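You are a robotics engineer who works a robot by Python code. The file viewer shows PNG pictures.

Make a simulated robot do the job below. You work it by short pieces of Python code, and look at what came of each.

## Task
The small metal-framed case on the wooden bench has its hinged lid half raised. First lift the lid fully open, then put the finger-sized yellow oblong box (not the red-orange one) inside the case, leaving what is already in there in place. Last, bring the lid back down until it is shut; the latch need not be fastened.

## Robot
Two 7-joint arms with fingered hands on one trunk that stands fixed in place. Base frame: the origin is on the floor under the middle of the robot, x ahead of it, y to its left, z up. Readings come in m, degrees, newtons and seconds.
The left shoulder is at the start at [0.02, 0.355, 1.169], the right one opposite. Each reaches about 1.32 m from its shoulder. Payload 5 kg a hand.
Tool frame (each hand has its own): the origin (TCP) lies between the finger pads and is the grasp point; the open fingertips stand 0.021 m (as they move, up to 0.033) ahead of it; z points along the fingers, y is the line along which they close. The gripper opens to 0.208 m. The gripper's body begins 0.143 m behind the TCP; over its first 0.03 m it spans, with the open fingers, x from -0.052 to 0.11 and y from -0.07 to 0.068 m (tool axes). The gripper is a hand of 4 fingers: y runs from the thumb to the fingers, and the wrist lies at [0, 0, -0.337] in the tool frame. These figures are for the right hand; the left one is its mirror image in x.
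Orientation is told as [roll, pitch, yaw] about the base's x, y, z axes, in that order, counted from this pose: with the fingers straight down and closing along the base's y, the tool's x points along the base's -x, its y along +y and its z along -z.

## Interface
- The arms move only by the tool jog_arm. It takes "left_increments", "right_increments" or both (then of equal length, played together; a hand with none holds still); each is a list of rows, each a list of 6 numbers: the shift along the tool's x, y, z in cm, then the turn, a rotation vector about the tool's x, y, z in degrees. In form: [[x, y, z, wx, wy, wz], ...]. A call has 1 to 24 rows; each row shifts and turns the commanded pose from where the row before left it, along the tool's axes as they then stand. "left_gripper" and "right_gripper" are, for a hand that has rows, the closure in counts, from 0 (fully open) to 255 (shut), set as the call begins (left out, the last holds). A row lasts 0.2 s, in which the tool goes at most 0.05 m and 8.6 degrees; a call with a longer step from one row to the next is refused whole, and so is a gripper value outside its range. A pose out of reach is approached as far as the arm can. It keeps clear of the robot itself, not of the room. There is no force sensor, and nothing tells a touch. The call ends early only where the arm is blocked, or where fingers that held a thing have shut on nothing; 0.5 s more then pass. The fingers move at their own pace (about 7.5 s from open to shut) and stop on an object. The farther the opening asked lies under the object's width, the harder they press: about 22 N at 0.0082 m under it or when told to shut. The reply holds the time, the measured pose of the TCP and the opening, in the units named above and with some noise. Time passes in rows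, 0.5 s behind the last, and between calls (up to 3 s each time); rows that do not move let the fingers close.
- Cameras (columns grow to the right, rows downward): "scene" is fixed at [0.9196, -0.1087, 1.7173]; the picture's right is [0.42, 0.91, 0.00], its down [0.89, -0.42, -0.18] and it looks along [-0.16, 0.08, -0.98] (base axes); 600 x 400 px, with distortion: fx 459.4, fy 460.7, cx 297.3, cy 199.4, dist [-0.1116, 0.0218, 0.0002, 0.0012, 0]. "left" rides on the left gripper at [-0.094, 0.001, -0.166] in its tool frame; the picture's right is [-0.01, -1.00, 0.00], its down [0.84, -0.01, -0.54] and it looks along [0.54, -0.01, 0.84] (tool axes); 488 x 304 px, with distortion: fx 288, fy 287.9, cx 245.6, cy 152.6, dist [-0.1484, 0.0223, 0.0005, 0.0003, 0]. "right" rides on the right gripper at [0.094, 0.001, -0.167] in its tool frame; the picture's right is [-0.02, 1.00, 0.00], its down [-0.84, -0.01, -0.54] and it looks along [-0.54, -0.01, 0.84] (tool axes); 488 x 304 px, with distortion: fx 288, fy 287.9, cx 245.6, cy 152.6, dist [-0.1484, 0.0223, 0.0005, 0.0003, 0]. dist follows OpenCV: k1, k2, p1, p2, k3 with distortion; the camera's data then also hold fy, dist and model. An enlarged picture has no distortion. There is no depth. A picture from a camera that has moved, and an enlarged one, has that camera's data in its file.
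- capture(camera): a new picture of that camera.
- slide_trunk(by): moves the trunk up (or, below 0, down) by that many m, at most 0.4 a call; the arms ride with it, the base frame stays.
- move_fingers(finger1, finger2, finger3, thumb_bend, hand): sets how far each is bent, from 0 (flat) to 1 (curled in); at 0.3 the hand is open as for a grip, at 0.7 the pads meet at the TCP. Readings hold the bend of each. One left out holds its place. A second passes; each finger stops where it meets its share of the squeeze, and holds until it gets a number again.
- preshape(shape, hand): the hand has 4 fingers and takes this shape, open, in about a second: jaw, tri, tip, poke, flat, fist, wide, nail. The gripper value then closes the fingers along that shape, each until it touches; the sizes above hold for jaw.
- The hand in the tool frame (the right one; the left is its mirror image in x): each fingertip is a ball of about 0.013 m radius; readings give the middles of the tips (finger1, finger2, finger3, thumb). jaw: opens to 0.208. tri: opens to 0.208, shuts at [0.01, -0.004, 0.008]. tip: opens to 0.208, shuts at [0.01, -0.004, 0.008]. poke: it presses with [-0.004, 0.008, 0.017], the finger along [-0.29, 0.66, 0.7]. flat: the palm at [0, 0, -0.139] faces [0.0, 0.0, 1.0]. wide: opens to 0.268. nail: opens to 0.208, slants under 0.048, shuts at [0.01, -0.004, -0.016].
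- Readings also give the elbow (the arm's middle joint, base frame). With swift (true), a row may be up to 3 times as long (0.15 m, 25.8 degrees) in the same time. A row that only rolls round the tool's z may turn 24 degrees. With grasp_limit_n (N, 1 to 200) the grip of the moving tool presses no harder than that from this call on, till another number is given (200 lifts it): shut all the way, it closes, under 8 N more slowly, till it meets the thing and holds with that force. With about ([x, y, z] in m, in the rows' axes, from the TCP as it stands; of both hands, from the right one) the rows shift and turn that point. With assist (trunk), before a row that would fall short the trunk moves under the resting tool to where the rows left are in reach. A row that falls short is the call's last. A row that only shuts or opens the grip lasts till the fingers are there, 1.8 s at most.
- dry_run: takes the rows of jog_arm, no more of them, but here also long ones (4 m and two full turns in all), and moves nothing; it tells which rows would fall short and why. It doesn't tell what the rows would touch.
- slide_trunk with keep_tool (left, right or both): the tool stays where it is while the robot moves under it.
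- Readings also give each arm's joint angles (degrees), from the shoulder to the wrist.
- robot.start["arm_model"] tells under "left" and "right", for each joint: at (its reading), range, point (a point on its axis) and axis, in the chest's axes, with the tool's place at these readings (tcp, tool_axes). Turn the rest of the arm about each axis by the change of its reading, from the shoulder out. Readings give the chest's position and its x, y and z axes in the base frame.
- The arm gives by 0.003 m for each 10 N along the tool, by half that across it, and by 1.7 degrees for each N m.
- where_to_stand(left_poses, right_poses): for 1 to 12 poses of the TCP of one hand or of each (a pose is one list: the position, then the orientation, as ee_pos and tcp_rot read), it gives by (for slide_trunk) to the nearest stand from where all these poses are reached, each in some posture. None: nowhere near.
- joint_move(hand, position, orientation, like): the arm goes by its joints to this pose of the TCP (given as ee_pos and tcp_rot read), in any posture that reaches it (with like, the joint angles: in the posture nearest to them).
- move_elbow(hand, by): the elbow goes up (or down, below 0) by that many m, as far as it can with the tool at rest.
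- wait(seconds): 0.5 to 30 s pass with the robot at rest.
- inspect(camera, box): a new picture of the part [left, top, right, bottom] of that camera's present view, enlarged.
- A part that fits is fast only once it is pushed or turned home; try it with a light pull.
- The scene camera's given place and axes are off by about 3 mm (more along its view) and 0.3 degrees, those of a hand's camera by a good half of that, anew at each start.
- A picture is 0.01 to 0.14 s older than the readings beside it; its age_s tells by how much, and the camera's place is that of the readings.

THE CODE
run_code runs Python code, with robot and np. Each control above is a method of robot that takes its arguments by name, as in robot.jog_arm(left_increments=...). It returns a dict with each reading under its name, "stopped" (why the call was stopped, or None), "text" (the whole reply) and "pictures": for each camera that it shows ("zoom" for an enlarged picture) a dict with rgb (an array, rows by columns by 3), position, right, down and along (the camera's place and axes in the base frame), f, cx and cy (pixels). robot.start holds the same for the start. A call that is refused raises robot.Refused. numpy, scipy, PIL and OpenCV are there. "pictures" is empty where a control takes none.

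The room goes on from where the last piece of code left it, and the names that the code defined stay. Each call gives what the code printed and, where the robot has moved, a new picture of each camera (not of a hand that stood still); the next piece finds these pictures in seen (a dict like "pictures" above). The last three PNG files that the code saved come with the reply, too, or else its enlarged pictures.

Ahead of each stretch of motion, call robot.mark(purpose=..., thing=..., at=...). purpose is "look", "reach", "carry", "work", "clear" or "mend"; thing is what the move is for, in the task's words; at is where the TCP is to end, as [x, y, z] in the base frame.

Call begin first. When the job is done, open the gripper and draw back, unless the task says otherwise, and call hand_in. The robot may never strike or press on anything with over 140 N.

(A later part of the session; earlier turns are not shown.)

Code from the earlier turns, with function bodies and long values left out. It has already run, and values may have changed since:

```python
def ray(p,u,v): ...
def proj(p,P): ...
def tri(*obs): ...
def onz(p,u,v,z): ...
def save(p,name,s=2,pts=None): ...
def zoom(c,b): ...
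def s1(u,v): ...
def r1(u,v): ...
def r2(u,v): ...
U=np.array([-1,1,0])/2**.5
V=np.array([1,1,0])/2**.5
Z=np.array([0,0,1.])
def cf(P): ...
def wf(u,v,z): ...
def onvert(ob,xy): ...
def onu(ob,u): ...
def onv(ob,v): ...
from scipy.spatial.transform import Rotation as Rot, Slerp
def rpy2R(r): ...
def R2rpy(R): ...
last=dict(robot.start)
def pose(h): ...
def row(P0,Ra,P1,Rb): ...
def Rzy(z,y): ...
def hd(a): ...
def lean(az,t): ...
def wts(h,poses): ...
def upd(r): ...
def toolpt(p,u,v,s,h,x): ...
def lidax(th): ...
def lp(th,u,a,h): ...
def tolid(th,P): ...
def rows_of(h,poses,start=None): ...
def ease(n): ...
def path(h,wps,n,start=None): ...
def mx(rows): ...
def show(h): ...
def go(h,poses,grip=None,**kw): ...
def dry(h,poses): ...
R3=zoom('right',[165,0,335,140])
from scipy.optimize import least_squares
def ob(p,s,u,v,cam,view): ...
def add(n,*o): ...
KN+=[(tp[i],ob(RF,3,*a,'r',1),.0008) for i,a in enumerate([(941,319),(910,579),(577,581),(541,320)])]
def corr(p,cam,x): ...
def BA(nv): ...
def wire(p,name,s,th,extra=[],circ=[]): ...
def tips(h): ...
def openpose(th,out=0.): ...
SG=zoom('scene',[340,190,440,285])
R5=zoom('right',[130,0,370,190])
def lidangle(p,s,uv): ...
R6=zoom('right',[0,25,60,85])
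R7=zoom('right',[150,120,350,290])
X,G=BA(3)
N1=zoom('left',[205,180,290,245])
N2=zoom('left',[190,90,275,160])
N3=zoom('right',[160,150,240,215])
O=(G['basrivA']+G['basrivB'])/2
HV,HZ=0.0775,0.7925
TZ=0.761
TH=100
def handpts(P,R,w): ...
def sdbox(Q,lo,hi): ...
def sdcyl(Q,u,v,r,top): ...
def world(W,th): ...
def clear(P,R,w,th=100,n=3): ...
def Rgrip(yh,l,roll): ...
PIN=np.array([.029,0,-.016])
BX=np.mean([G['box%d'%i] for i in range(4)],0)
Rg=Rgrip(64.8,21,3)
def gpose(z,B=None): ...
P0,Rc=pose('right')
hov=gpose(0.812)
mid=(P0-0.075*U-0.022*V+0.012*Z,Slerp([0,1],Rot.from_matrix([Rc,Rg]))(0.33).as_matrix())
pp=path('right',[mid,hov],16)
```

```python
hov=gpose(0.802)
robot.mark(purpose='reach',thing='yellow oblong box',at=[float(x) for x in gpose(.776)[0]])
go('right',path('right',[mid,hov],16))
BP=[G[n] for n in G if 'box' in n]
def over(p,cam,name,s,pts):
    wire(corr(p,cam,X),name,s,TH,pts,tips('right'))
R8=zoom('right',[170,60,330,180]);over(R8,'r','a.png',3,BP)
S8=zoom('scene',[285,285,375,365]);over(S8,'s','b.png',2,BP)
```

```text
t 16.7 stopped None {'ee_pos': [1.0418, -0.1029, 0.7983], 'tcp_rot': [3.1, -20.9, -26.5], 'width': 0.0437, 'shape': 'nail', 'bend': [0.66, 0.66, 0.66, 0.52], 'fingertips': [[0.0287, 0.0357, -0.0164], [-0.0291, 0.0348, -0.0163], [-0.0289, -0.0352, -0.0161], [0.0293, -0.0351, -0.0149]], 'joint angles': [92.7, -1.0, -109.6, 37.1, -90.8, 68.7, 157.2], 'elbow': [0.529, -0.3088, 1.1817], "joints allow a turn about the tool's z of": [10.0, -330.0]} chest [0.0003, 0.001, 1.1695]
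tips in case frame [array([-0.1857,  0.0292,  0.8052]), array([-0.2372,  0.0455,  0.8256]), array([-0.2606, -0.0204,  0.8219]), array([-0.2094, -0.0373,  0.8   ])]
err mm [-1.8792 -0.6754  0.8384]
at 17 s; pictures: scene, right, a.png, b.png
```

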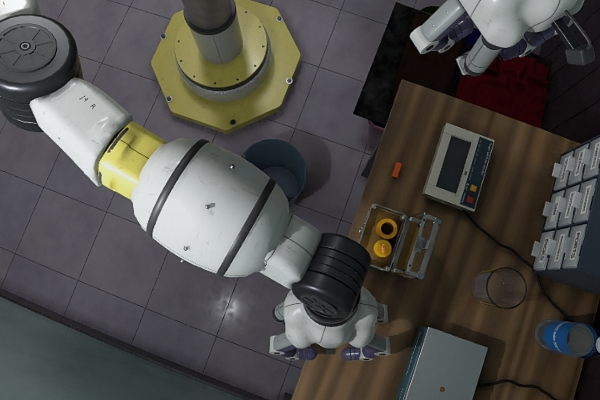

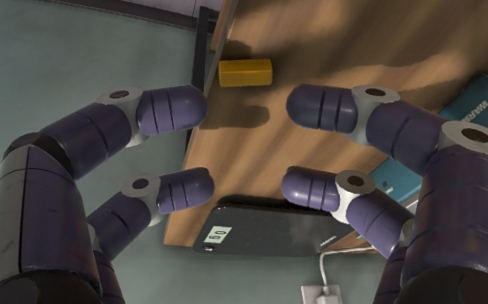

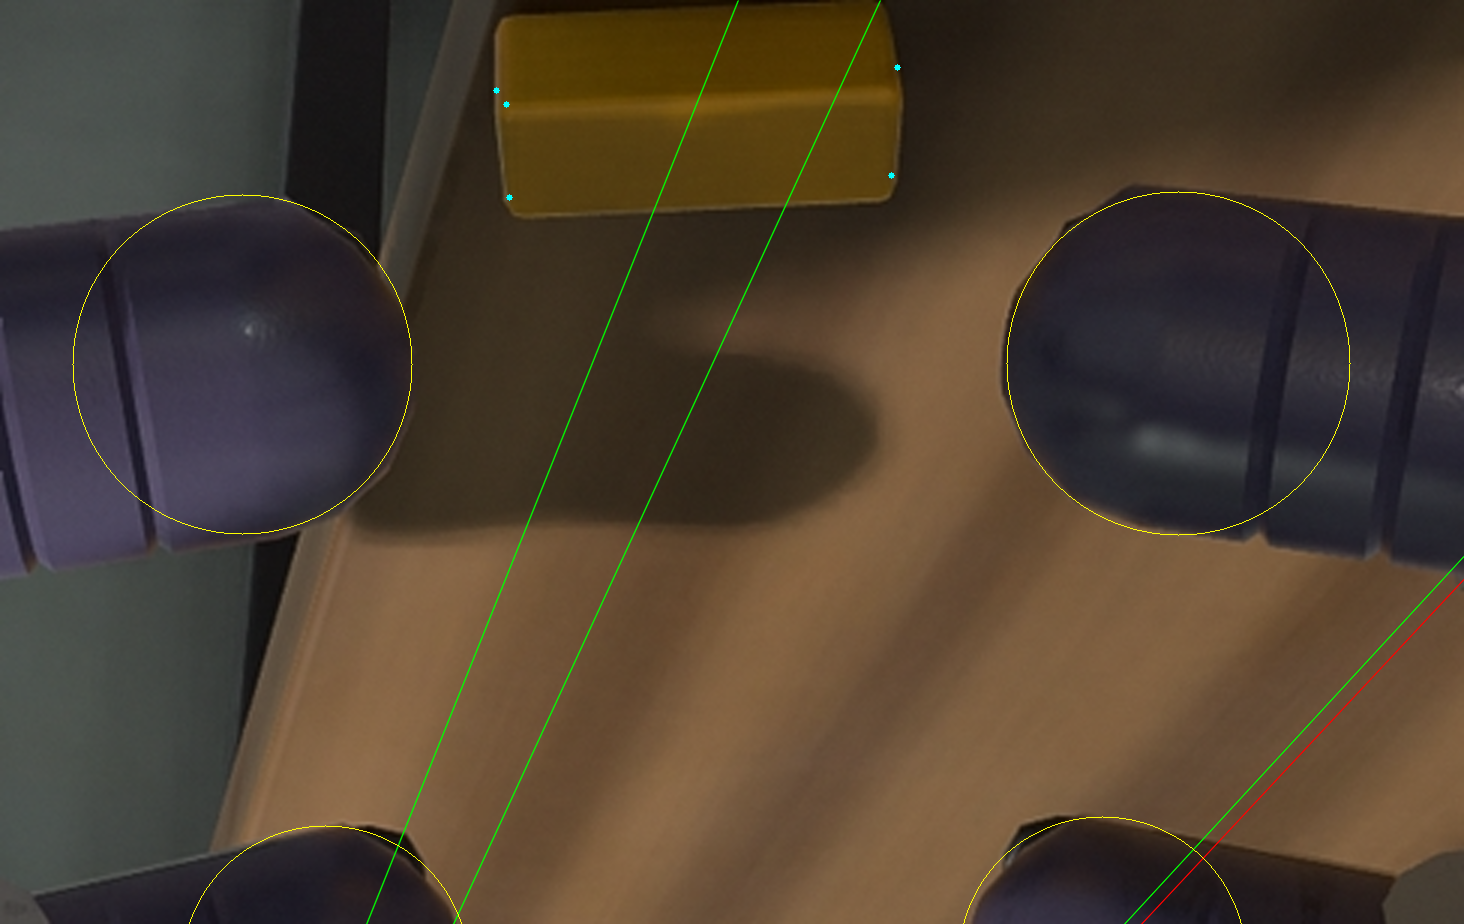

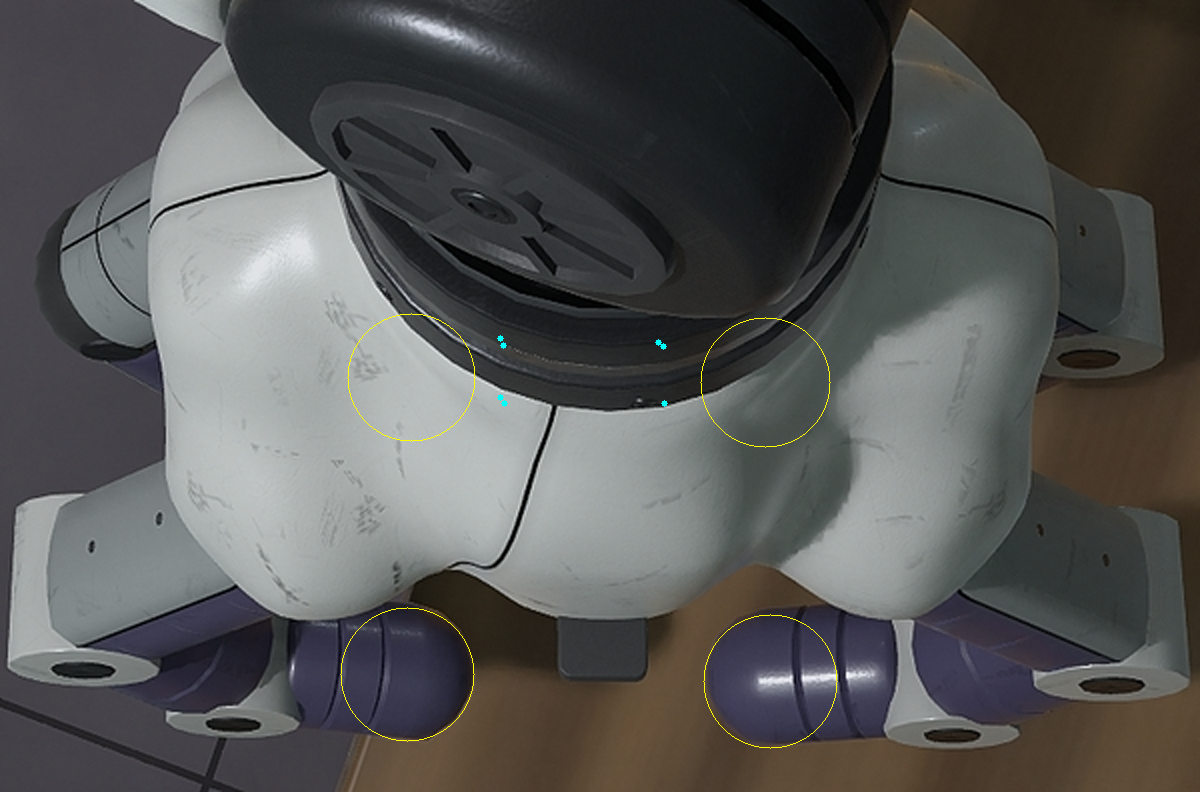

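```python
for n,a in [('box0',(499,113)),('box1',(899,92)),('box2',(893,200)),('box3',(512,218)),('boxb0',(500,18)),('boxb1',(885,0))]: add(n,ob(R8,3,*a,'r',3))
tp=tips('right')
KN+=[(tp[1],ob(S8,2,770,675,'s',0),.001),(tp[2],ob(S8,2,409,672,'s',0),.001)]
X,G=BA(4)
for n in G:
    if 'box' in n or 'basriv' in n: print(n,G[n],cf(G[n]))
print(X[12:36].reshape(4,6))
S9=zoom('scene',[350,197,440,283]);wire(corr(S9,'s',X),'a.png',2,100)
print(lidangle(corr(SG,'s',X),2,[(882,248),(762,626)]))
print('edge',[cf(onz(corr(R8,'r',X),u/3,v/3,0.762)) for u,v in[(480,60),(330,560),(245,830)]])
```

```text
cost 19.468624402638397 cams [ 0.0002 -0.0021  0.      0.0004 -0.0052  0.0005  0.0001 -0.0006 -0.0018
 -0.0033 -0.0012  0.0008]
basrivA [0.844  0.0848 0.7891] [ 0.0442 -0.0003  0.7891]
basrivB [0.9075 0.0216 0.7888] [-0.0454 -0.0001  0.7888]
box0 [ 1.0021 -0.1015  0.775 ] [-0.1994 -0.0203  0.775 ]
box1 [ 1.0163 -0.0718  0.7748] [-0.1883  0.0107  0.7748]
box2 [ 1.0265 -0.0765  0.7748] [-0.1989  0.0147  0.7748]
box3 [ 1.0125 -0.1064  0.7746] [-0.2102 -0.0164  0.7746]
boxb0 [ 1.0021 -0.1015  0.7624] [-0.1993 -0.0203  0.7624]
boxb1 [ 1.0165 -0.0717  0.7621] [-0.1885  0.011   0.7621]
boxb2 [ 1.013  -0.1065  0.7617] [-0.2105 -0.0161  0.7617]
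[[ 0.     -0.      0.0001 -0.0002 -0.0003 -0.0003]
 [-0.0001  0.0004 -0.0003 -0.0001  0.0004  0.0008]
 [ 0.0003 -0.      0.0014  0.0002 -0.0009 -0.0002]
 [-0.0002  0.0001 -0.0001  0.0001  0.0003  0.    ]]
(array([99.9483, -0.0003]), array([-0.0751,  0.5506,  0.0611, -0.5351]))
edge [array([-0.2047, -0.0205,  0.762 ]), array([-0.274 , -0.0203,  0.762 ]), array([-0.3303, -0.0207,  0.762 ])]
at 17 s; pictures: a.png
```

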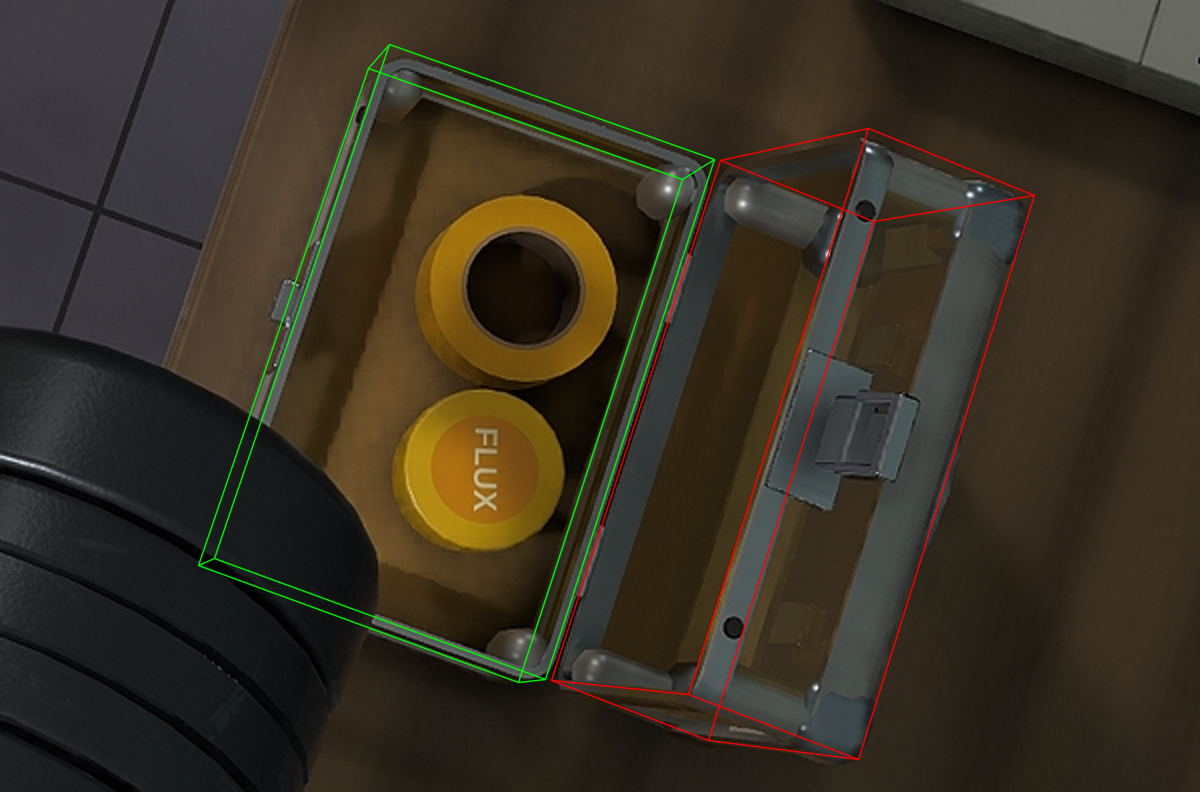

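```python
O=(G['basrivA']+G['basrivB'])/2;O[2]=0;TZ=0.7615
BX=np.mean([G['box%d'%i] for i in range(4)],0);BP=[G[n] for n in G if 'box' in n]
go('right',path('right',[gpose(0.775)],6))
R9=zoom('right',[180,65,320,155]);save(corr(R9,'r',X),'a.png',3,BP+tips('right'))
```

```text
t 18.3 stopped None {'ee_pos': [1.0461, -0.102, 0.7719], 'tcp_rot': [3.1, -21.2, -26.6], 'width': 0.0437, 'shape': 'nail', 'bend': [0.66, 0.66, 0.66, 0.52], 'fingertips': [[0.0287, 0.0357, -0.0164], [-0.0291, 0.0348, -0.0163], [-0.0289, -0.0352, -0.0161], [0.0293, -0.0351, -0.0149]], 'joint angles': [90.7, -2.1, -110.0, 34.6, -91.4, 67.2, 156.4], 'elbow': [0.5279, -0.3018, 1.1622], "joints allow a turn about the tool's z of": [10.0, -320.0]} chest [0.0003, 0.0008, 1.1695]
tips in case frame [array([-0.1875,  0.0332,  0.7786]), array([-0.239 ,  0.0493,  0.7994]), array([-0.2623, -0.0166,  0.7956]), array([-0.2111, -0.0334,  0.7734])]
err mm [1.9488 0.835  1.4384]
at 18 s; pictures: scene, right, a.png
```

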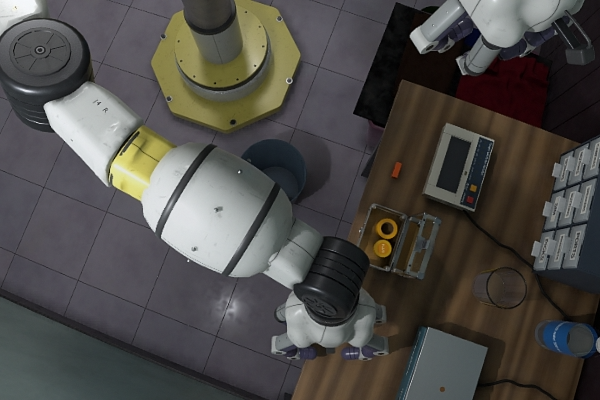

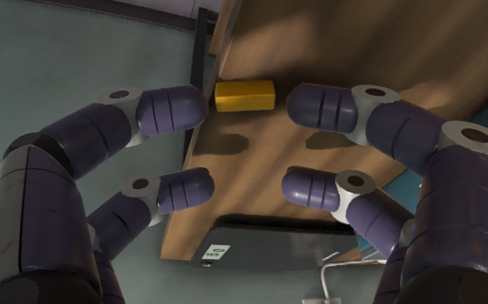

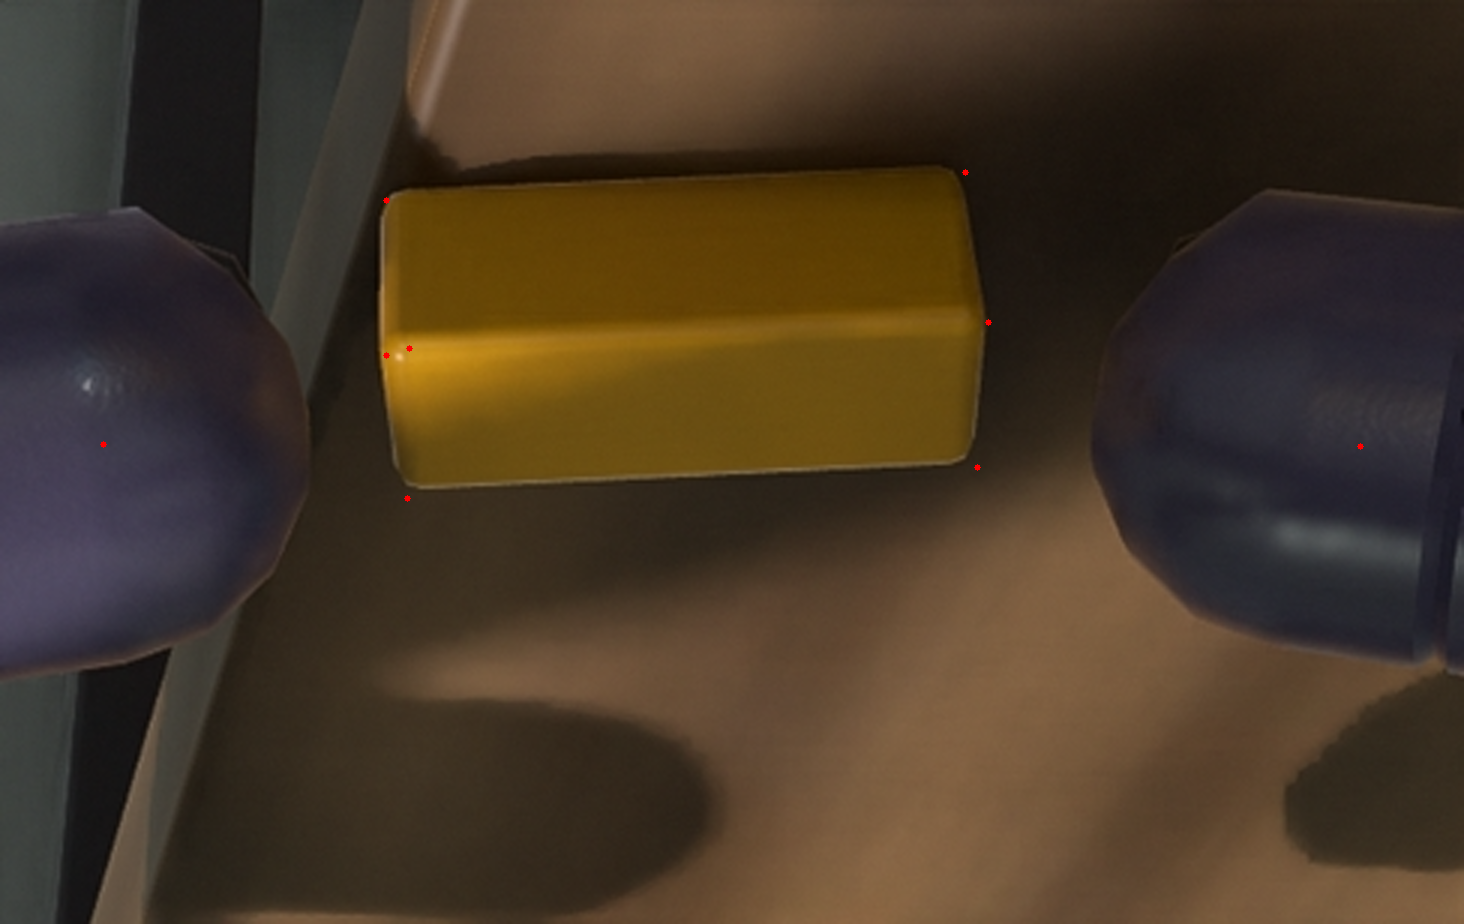

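```python
r=robot.capture(camera='right');print(r['text']);print({k:v for k,v in r['pictures']['right'].items() if k!='rgb'});print(R9['position'],R9['along'])
P,R=pose('right');print(R.T@(R9['position']-P))
print('box top centre in tool',R.T@(BX-P),'pinch - box',P+R@PIN-BX)
```

```text
taken
{'position': array([ 0.9099, -0.045 ,  0.8914]), 'right': array([0.4415, 0.8955, 0.0563]), 'down': array([ 0.5091, -0.3018,  0.806 ]), 'along': array([ 0.7388, -0.3271, -0.5892]), 'f': 288.0, 'cx': 245.6, 'cy': 152.6, 'fy': 287.9, 'dist': array([-0.1484,  0.0223,  0.0005,  0.0003,  0.    ]), 'model': 'radial', 'age_s': 0.031}
[ 0.9099 -0.045   0.8914] [ 0.7388 -0.3271 -0.5892]
[ 0.0941 -0.0011 -0.165 ]
box top centre in tool [ 0.0308 -0.0018 -0.0152] pinch - box [0.002  0.001  0.0015]
at 18 s; pictures: none, as the robot has not moved
```

```python
P,R=pose('right');d=R.T@np.array([-0.0012,-0.0008,-0.0013])*100
robot.mark(purpose='reach',thing='yellow oblong box',at=[float(x) for x in P+R@d/100])
upd(robot.jog_arm(right_increments=[[*map(float,d),0,0,0]]+[[0]*6]*4,right_gripper=255,grasp_limit_n=6));show('right')
R9=zoom('right',[180,65,320,155]);save(corr(R9,'r',X),'a.png',3,BP+tips('right'))
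```

```text
t 19.7 stopped None {'ee_pos': [1.0437, -0.103, 0.77], 'tcp_rot': [3.1, -21.2, -26.6], 'width': 0.0227, 'shape': 'nail', 'bend': [0.69, 0.73, 0.73, 0.54], 'fingertips': [[0.0289, 0.029, -0.0148], [-0.0288, 0.0158, -0.0161], [-0.0287, -0.0156, -0.0157], [0.0287, -0.0311, -0.0146]], 'joint angles': [90.8, -1.8, -110.1, 35.5, -91.6, 67.0, 157.0], 'elbow': [0.5275, -0.3038, 1.1626], "joints allow a turn about the tool's z of": [10.0, -330.0]} chest [0.0003, 0.0008, 1.1695]
tips in case frame [array([-0.1891,  0.0247,  0.7748]), array([-0.2442,  0.029 ,  0.7962]), array([-0.2547, -0.0005,  0.7942]), array([-0.2094, -0.0318,  0.7716])]
at 20 s; pictures: scene, right, a.png
```

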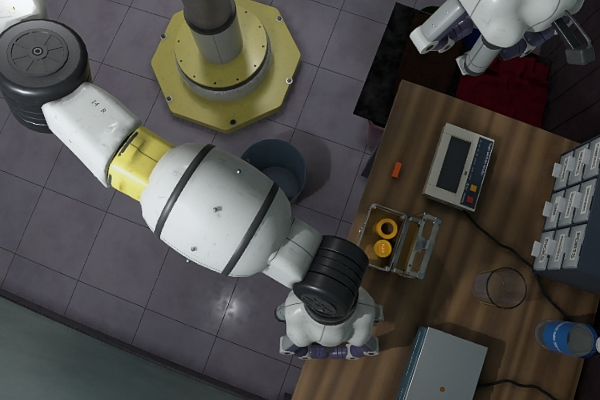

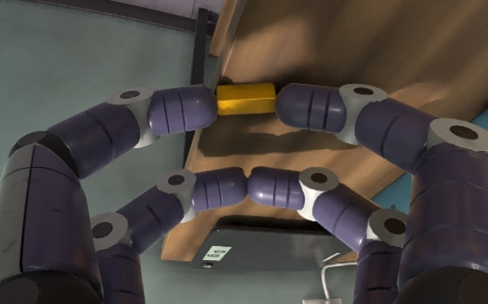

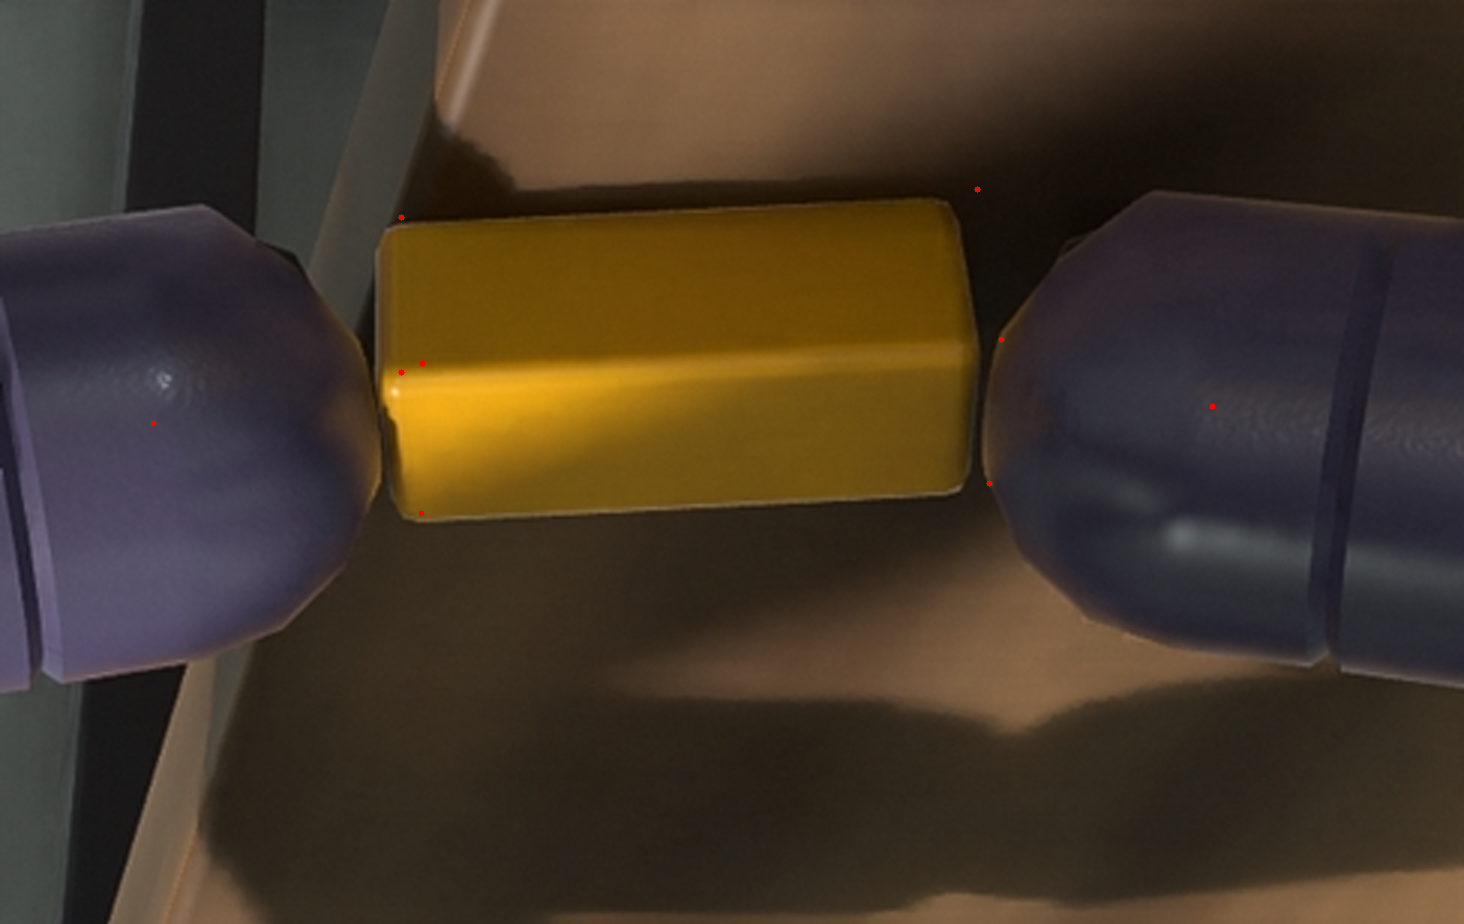

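```python
P,R=pose('right')
robot.mark(purpose='carry',thing='yellow oblong box',at=[float(x) for x in wf(-0.004,0.05,0.79)])
go('right',[(P+Z*a+V*b,R) for a,b in [(.003,0),(.009,0),(.017,.001),(.025,.004),(.032,.008)]])
R10=zoom('right',[180,65,320,155]);save(corr(R10,'r',X),'a.png',3,tips('right'))
```

```text
t 21.6 stopped None {'ee_pos': [1.0496, -0.0973, 0.8006], 'tcp_rot': [3.0, -21.4, -26.6], 'width': 0.0147, 'shape': 'nail', 'bend': [0.7, 0.75, 0.75, 0.55], 'fingertips': [[0.0283, 0.0278, -0.0149], [-0.029, 0.0109, -0.0159], [-0.0292, -0.0111, -0.0159], [0.0292, -0.0275, -0.0147]], 'joint angles': [92.2, -2.7, -109.2, 33.7, -90.9, 68.8, 155.5], 'elbow': [0.528, -0.2979, 1.1807], "joints allow a turn about the tool's z of": [10.0, -320.0]} chest [0.0003, 0.0007, 1.1695]
tips in case frame [array([-0.1902,  0.0319,  0.8055]), array([-0.2461,  0.0327,  0.8265]), array([-0.2536,  0.012 ,  0.8255]), array([-0.2079, -0.0204,  0.8023])]
err mm [ 0.2431  0.0431 -1.4   ]
at 22 s; pictures: scene, right, a.png
```

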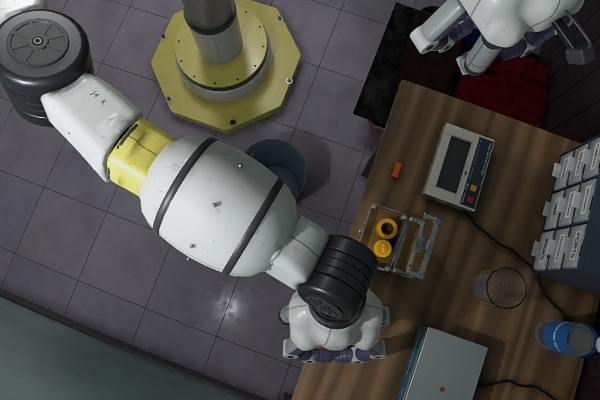

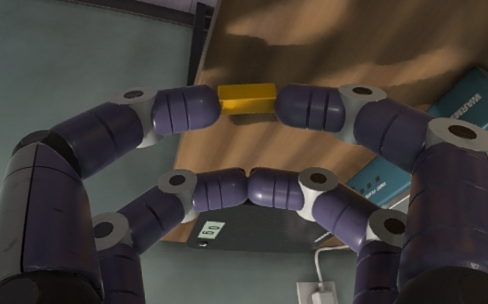

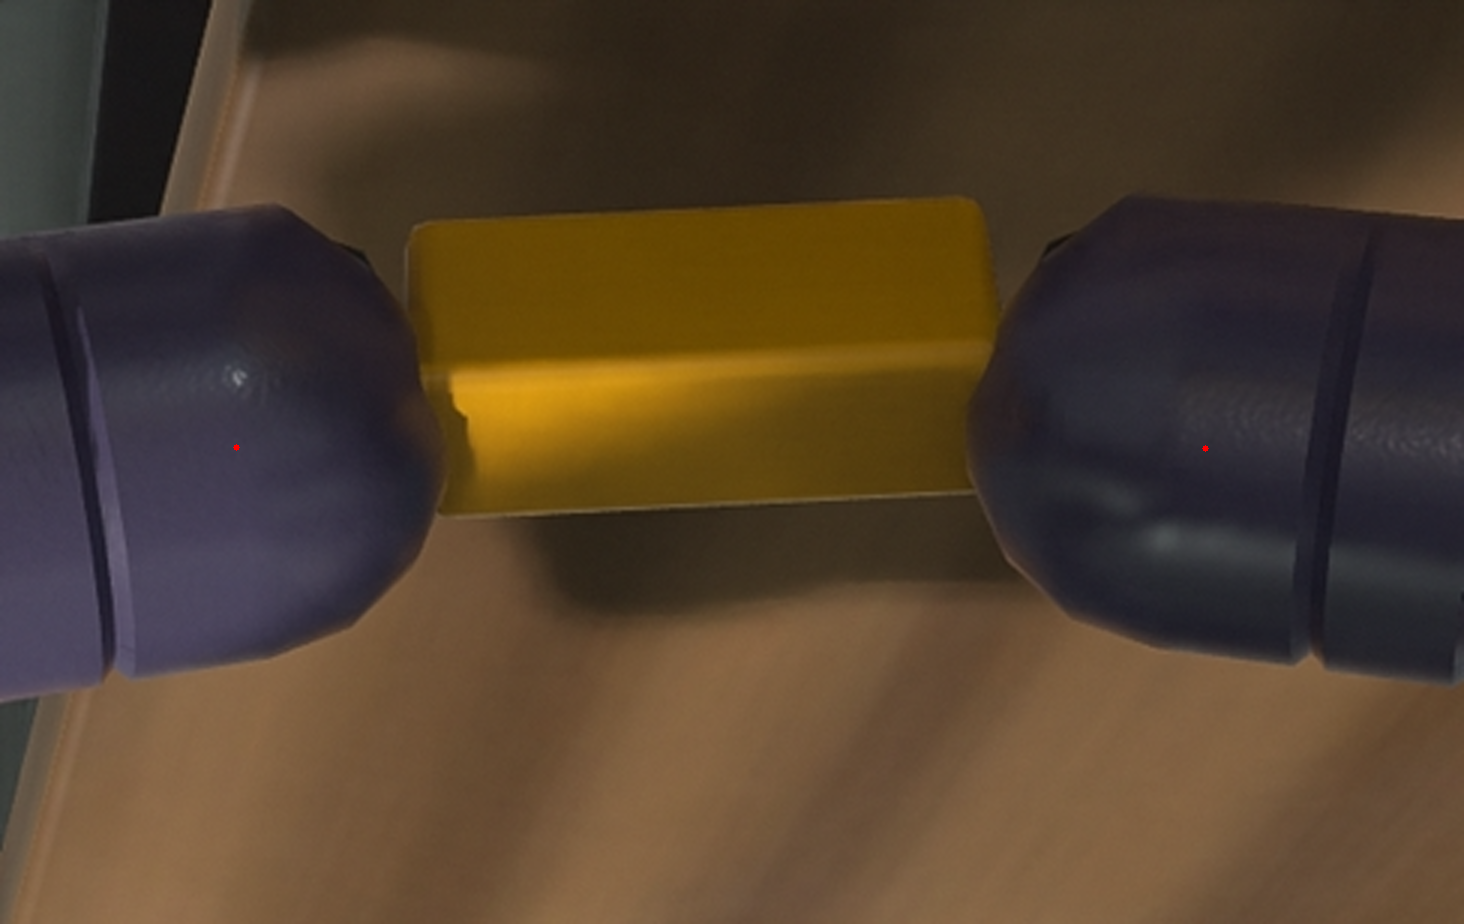

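```python
from scipy.optimize import minimize
Rp=rpy2R([3.1,-21.2,-26.6])
boxT=np.array([np.array([.029,0,-.0165])+Rp.T@(hd(64.8)*a+hd(-25.2)*b-Z*c) for a in np.linspace(-.017,.017,5) for b in(-.0063,.0063) for c in(0,.0135)])
def ppose(x):
    R=Rgrip(135+x[3],x[4],x[5]);return wf(*x[:3])-R@PIN,R
def cons(x):
    P,R=ppose(x);out=[]
    for w,idx in ((.04,(0,1,2,3)),(.03,(0,3)),(0.,(1,2))):
        H=handpts(P,R,w)
        for i in idx:
            out+=[(d-H[i][1]).min()-.002 for d in world(H[i][0],100).values()]
    out+=[d.min()-.003 for k,d in world(P+boxT@R.T,100).items()]
    return np.array(out)*1000
sc=np.array([.001,.001,.001,1,1,1])
for l0 in (22,30,38):
    s=minimize(lambda y:y[2],np.array([-4,18,802,0,l0,3.]),constraints=dict(type='ineq',fun=lambda y:cons(y*sc)),bounds=[(-20,10),(10,26),(770,820),(-15,15),(15,l0+2),(-5,15)],method='SLSQP')
    x=s.x*sc;P,R=ppose(x);Bw=np.array([cf(p) for p in P+boxT@R.T]);print(s.x,s.success,'box low',Bw[:,2].min(),Bw.mean(0),clear(P,R,.04,n=7))
print('floor',[onv((corr(R5,'r',X),u/3,v/3),vv) for u,v,vv in[(828,366,.0467-.0205),(610,405,.0512-.0172)]])
```

```text
[ -1.4498  18.3166 795.9132   0.7383  20.2655   1.4168] True box low 0.782346290858282 [-0.0016  0.018   0.7896] [(2.0, 'f1', 'front'), (2.0, 'f3', 'lidside'), (2.0, 'th', 'front'), (2.0, 'th', 'sideB'), (2.1, 'f1', 'tape'), (3.6, 'th', 'flux'), (4.9, 'f2', 'lidside')]
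[ -1.4498  18.3166 795.9132   0.7383  20.2655   1.4168] True box low 0.7823462907802966 [-0.0016  0.018   0.7896] [(2.0, 'f1', 'front'), (2.0, 'f3', 'lidside'), (2.0, 'th', 'front'), (2.0, 'th', 'sideB'), (2.1, 'f1', 'tape'), (3.6, 'th', 'flux'), (4.9, 'f2', 'lidside')]
[  6.7005  19.7193 797.1979   3.8134  40.       4.0325] True box low 0.7824171273798124 [0.0069 0.0216 0.7912] [(2.0, 'f1', 'front'), (2.0, 'th', 'flux'), (2.0, 'th', 'front'), (2.0, 'th', 'sideB'), (2.9, 'f1', 'sideA'), (7.9, 'f1', 'tape'), (15.6, 'f2', 'lidside')]
floor [array([0.0205, 0.0262, 0.7627]), array([-0.0194,  0.034 ,  0.7626])]
at 22 s; pictures: none, as the robot has not moved
```

```python
xp=np.array([-.0015,.0183,.7955,0.7,20.5,1.5])
P0,Rc=pose('right');pin0=cf(P0+Rc@PIN);print(pin0)
wA=ppose([-.135,-.002,.832,-38,21,2.5]);wB=ppose([-.05,.000,.836,-7,21,2]);hv=ppose([-.0015,.013,.816,0.7,20.5,1.5])
pp=path('right',[wA,wB,hv],20);print(mx(rows_of('right',pp)))
for P,R in pp: print(clear(P,R,.03,n=1),clear(P,R,.0,n=1),cf(P+R@PIN),round(min(d.min() for d in world(P+boxT@R.T,100).values())*1000))
print(dry('right',pp+[ppose(xp)]))
```

```text
[-0.1985  0.0053  0.8049]
(np.float64(1.71), np.float64(4.86))
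[(27.4, 'th', 'table')] [(28.2, 'th', 'table')] [-0.1958  0.0048  0.8068] 32
[(30.1, 'th', 'table')] [(30.8, 'th', 'table')] [-0.192   0.0041  0.8095] 35
[(33.4, 'th', 'table')] [(34.1, 'th', 'table')] [-0.1871  0.0032  0.8127] 38
[(37.0, 'th', 'table')] [(37.7, 'th', 'table')] [-0.1811  0.0023  0.8163] 42
[(40.8, 'f1', 'lidfront')] [(41.5, 'th', 'table')] [-0.174   0.0013  0.8201] 46
[(36.8, 'f1', 'lidfront')] [(45.3, 'th', 'table')] [-0.1658  0.0003  0.8239] 49
[(35.9, 'f1', 'lidfront')] [(48.7, 'th', 'table')] [-0.1568 -0.0006  0.8273] 53
[(38.8, 'f1', 'lidfront')] [(50.4, 'f1', 'lidfront')] [-0.1469 -0.0014  0.83  ] 55
[(39.0, 'f2', 'lidfront')] [(48.6, 'f2', 'lidfront')] [-0.1364 -0.0019  0.8318] 57
[(30.3, 'f2', 'lidfront')] [(41.9, 'f2', 'lidfront')] [-0.1254 -0.0025  0.8329] 54
[(22.6, 'f2', 'lidfront')] [(34.3, 'f2', 'lidfront')] [-0.114  -0.0032  0.8338] 45
[(17.8, 'f2', 'lidfront')] [(28.2, 'f2', 'lidfront')] [-0.102  -0.0037  0.8346] 37
[(19.0, 'f2', 'lidfront')] [(24.2, 'f2', 'lidfront')] [-0.0896 -0.0038  0.8352] 32
[(19.5, 'f2', 'lidside')] [(24.9, 'f2', 'lidside')] [-0.0767 -0.0032  0.8357] 30
[(18.3, 'f2', 'lidside')] [(21.9, 'f2', 'lidside')] [-0.0635 -0.002   0.8359] 30
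[(21.1, 'f2', 'lidfront')] [(19.5, 'f2', 'lidside')] [-0.0504 -0.0001  0.836 ] 31
[(17.7, 'f3', 'lidside')] [(17.7, 'f3', 'lidside')] [-0.0363  0.003   0.8329] 27
[(13.9, 'f3', 'lidside')] [(17.0, 'th', 'front')] [-0.0222  0.0069  0.8265] 21
[(11.0, 'th', 'front')] [(11.4, 'th', 'front')] [-0.0102  0.0104  0.8203] 14
[(8.9, 'th', 'front')] [(9.1, 'th', 'front')] [-0.0015  0.013   0.816 ] 10
every row is in reach
right fingertips at the last pose, as now bent (base frame): [[0.869, 0.083, 0.797], [0.919, 0.11, 0.818], [0.934, 0.095, 0.817], [0.908, 0.045, 0.795]]
at 22 s; pictures: scene
```

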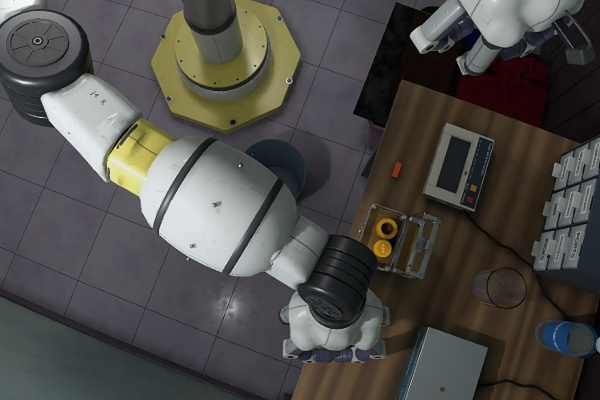

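```python
robot.mark(purpose='carry',thing='yellow oblong box',at=[float(x) for x in ppose(xp)[0]])
go('right',pp)
CP=[G[n] for n in('basrivA','basrivB','flux','tape','hinA','hinB','bplA','bplB')]
P,R=pose('right')
R11=zoom('right',[140,30,360,200]);wire(corr(R11,'r',X),'a.png',3,100,CP+list(P+boxT[[0,1,2,3,-4,-3,-2,-1]]@R.T),tips('right'))
```

```text
t 26.1 stopped None {'ee_pos': [0.9068, 0.083, 0.8119], 'tcp_rot': [1.6, -20.6, 45.4], 'width': 0.0147, 'shape': 'nail', 'bend': [0.7, 0.75, 0.75, 0.55], 'fingertips': [[0.0283, 0.0278, -0.0149], [-0.029, 0.0109, -0.0159], [-0.0292, -0.0111, -0.0159], [0.0292, -0.0275, -0.0147]], 'joint angles': [92.9, 5.5, -100.9, 61.0, -84.3, 61.4, 99.7], 'elbow': [0.532, -0.3689, 1.1878], "joints allow a turn about the tool's z of": [70.0, -270.0]} chest [0.0003, 0.0007, 1.1698]
tips in case frame [array([0.0263, 0.0108, 0.8166]), array([0.0097, 0.0644, 0.8373]), array([-0.0123,  0.065 ,  0.8368]), array([-0.029 ,  0.011 ,  0.8147])]
err mm [-2.0047 -1.8709  0.7291]
at 26 s; pictures: scene, right, a.png
```

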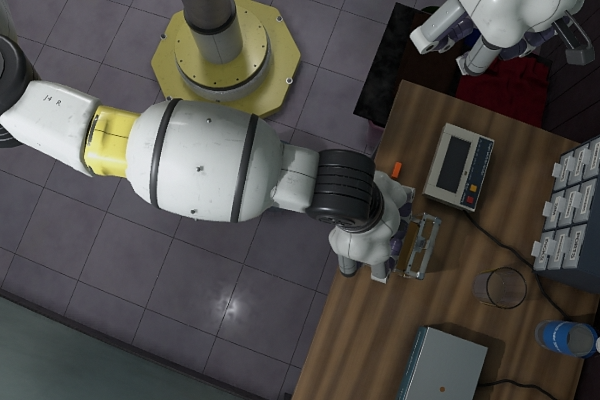

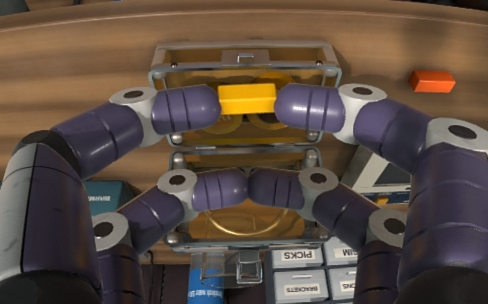

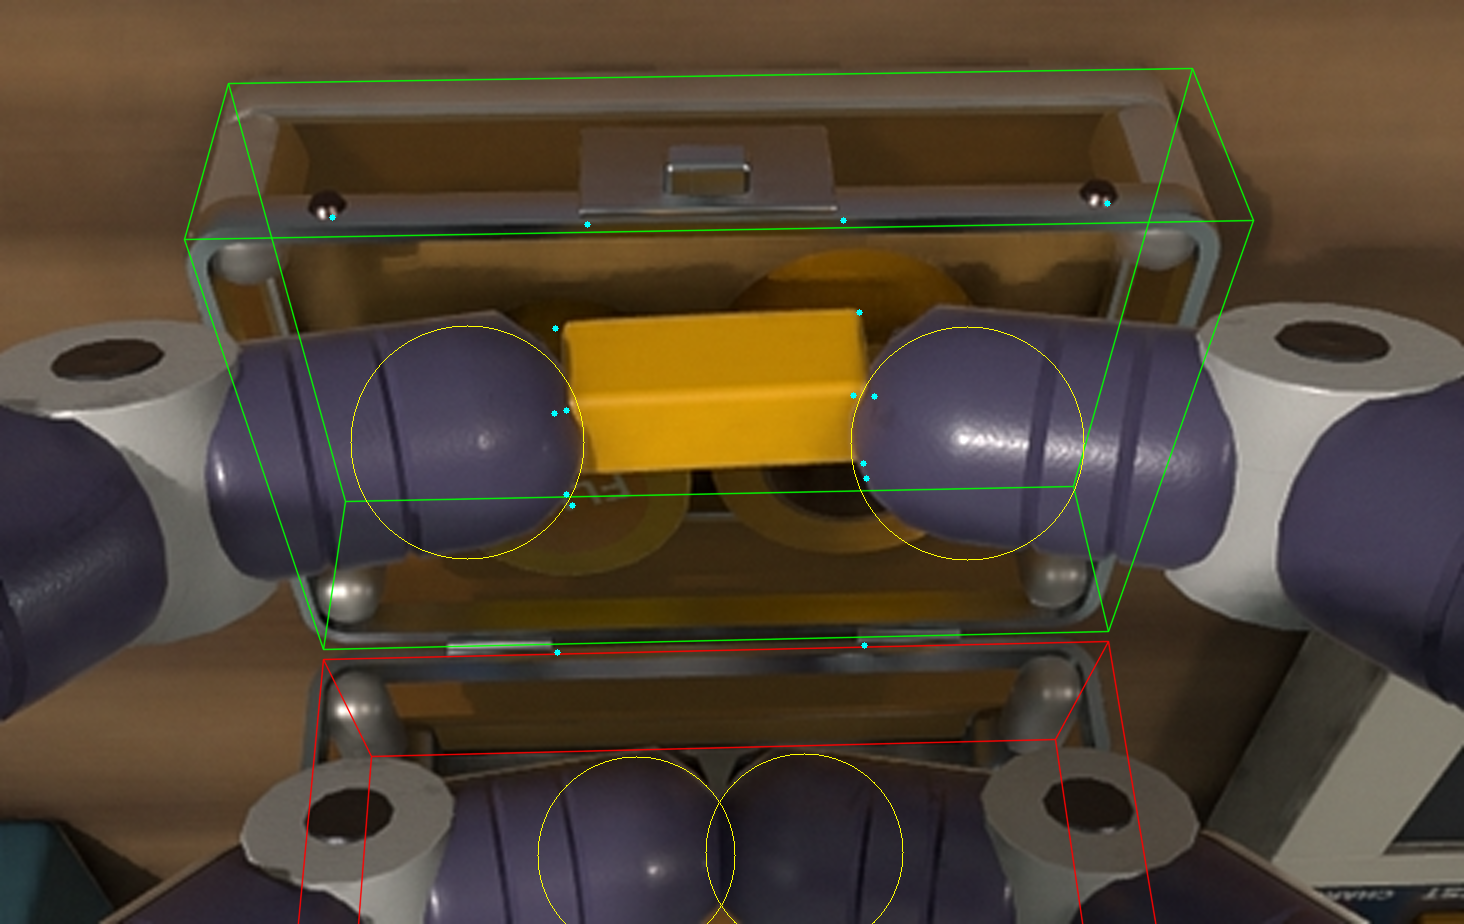

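```python
def camM(p): return np.stack([p['right'],p['down'],p['along']],1)
MOUNT={}
for h in('left','right'):
    p=robot.start['pictures'][h];Rs=rpy2R(robot.start[h+'_tcp_rot']);MOUNT[h]=(Rs.T@(p['position']-np.array(robot.start[h+'_ee_pos'])),Rs.T@camM(p))
def refresh(h):
    p=robot.capture(camera=h)['pictures'][h];Rn=Rot.from_matrix(camM(p)@MOUNT[h][1].T).as_matrix();Pn=p['position']-Rn@MOUNT[h][0]
    print('settled by mm',(Pn-pose(h)[0])*1000);last[h+'_ee_pos']=list(Pn);last[h+'_tcp_rot']=list(R2rpy(Rn))
refresh('right')
xp=np.array([-.002,.0175,.7943,0.7,20.5,1.5])
go('right',path('right',[ppose([-.002,.016,.806,0.7,20.5,1.5]),ppose(xp)],7))
P,R=pose('right');print(clear(P,R,.03,n=6))
R11=zoom('right',[140,30,360,200]);wire(corr(R11,'r',X),'a.png',3,100,CP,tips('right'))
```

```text
settled by mm [-1.8571  0.1948  0.0881]
t 27.8 stopped None {'ee_pos': [0.9166, 0.09, 0.7929], 'tcp_rot': [1.5, -20.8, 45.6], 'width': 0.0146, 'shape': 'nail', 'bend': [0.7, 0.75, 0.75, 0.55], 'fingertips': [[0.0283, 0.0278, -0.0149], [-0.029, 0.0109, -0.0159], [-0.0292, -0.0111, -0.0159], [0.0295, -0.0255, -0.0153]], 'joint angles': [91.4, 3.9, -101.1, 58.0, -84.6, 60.7, 98.2], 'elbow': [0.5316, -0.3566, 1.1731], "joints allow a turn about the tool's z of": [70.0, -270.0]} chest [0.0001, 0.0008, 1.1699]
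tips in case frame [array([0.0242, 0.0226, 0.7975]), array([0.0078, 0.0762, 0.8183]), array([-0.0141,  0.0768,  0.8179]), array([-0.0291,  0.0224,  0.7961])]
err mm [4.2598 2.3007 3.4291]
[(-0.1, 'f3', 'lidside'), (-0.1, 'th', 'flux'), (2.0, 'f1', 'tape'), (3.3, 'f2', 'lidside'), (4.8, 'th', 'sideB'), (5.9, 'f1', 'front')]
at 28 s; pictures: scene, right, a.png
```

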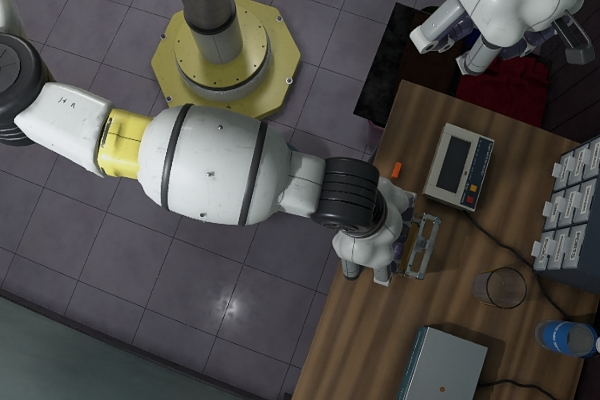

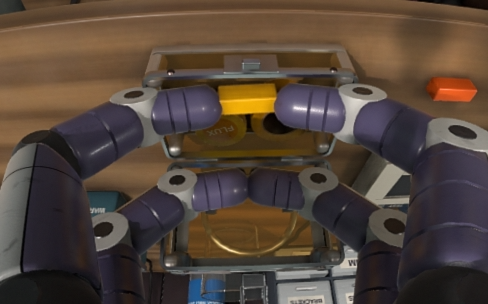

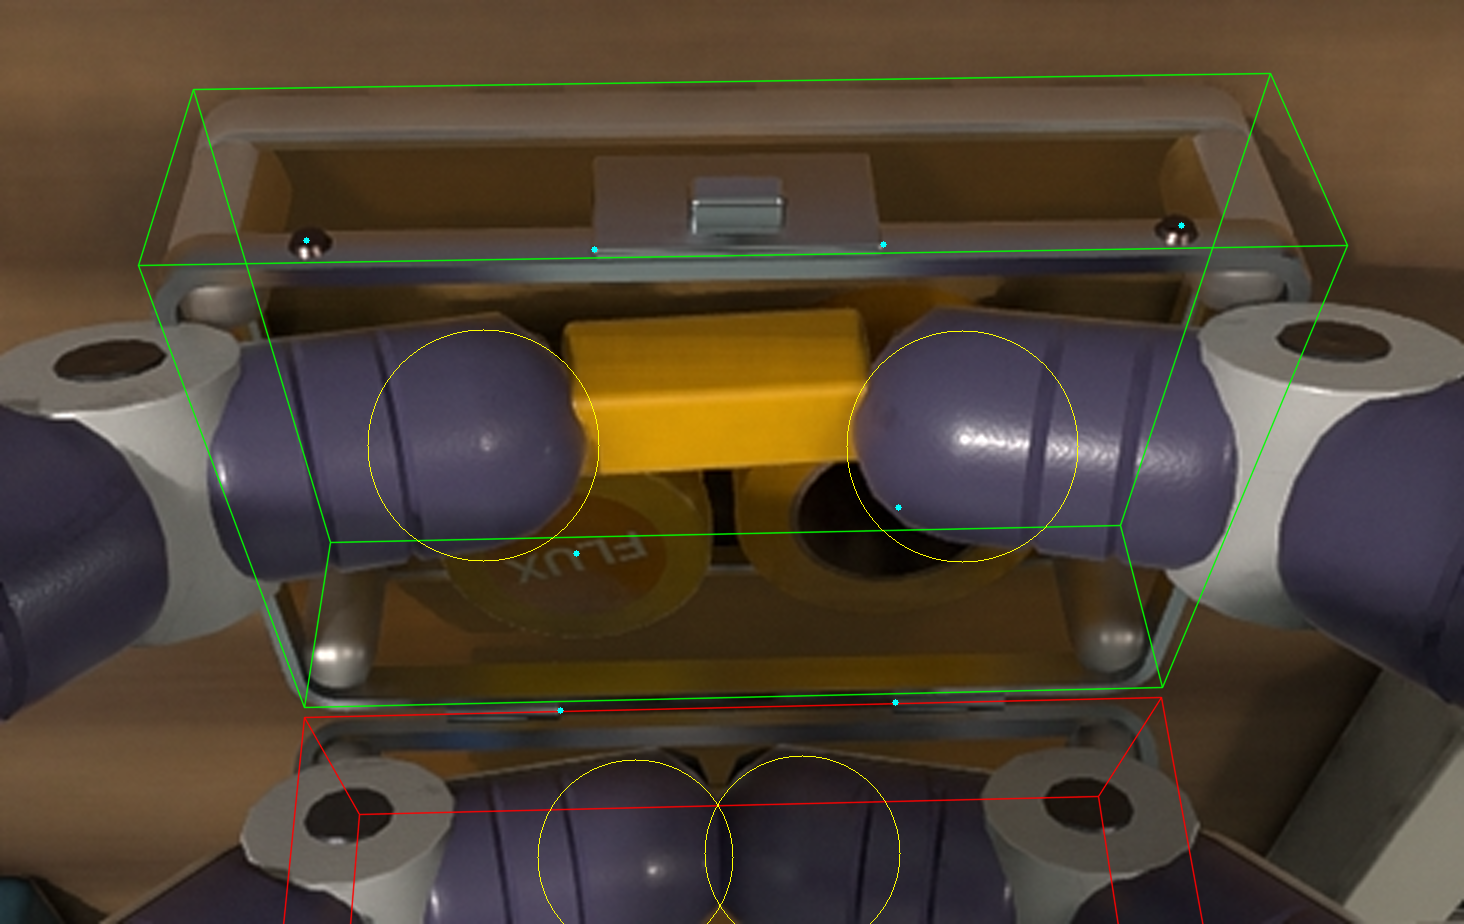

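```python
def tcp_from(p,h='right'):
    Rn=Rot.from_matrix(camM(p)@MOUNT[h][1].T).as_matrix();return p['position']-Rn@MOUNT[h][0],Rn
for p in (R11,seen['right'],robot.capture(camera='right')['pictures']['right']):
    Pn,Rn=tcp_from(p);print(cf(Pn+Rn@PIN))
R12=zoom('right',[140,30,360,200]);wire(corr(R12,'r',X),'a.png',3,100,CP)
def pnp(p,s,pts):
    q=corr(p,'r',X)
    def f(d):
        return np.concatenate([(proj(q,G[n]-d)[0]+.5)*s-.5-np.array(uv) for n,uv in pts.items()])
    r=least_squares(f,np.zeros(3),x_scale=.001);Pn,Rn=tcp_from(p);return cf(Pn+r.x+Rn@PIN),r.fun.round(1)
print(pnp(R11,3,dict(basrivA=(1176,231),basrivB=(310,244),flux=(578,557),bplA=(881,249),bplB=(595,254),hinA=(895,705),hinB=(562,714))))
S10=zoom('scene',[365,197,455,290]);wire(corr(S10,'s',X),'b.png',2,100,[G['orivA'],G['orivB']],tips('right'))
```

```text
[-0.0018  0.0199  0.7981]
[-0.0018  0.0199  0.7981]
[-0.0018  0.0199  0.7981]
(array([-0.0018,  0.0188,  0.7985]), array([ 2.1,  0.1, -0.8,  1.9, -0.6, -1. ,  0.9,  0.6, -0.2,  0.9, -1.1,
       -1.3, -1. , -2.5]))
at 28 s; pictures: a.png, b.png
```

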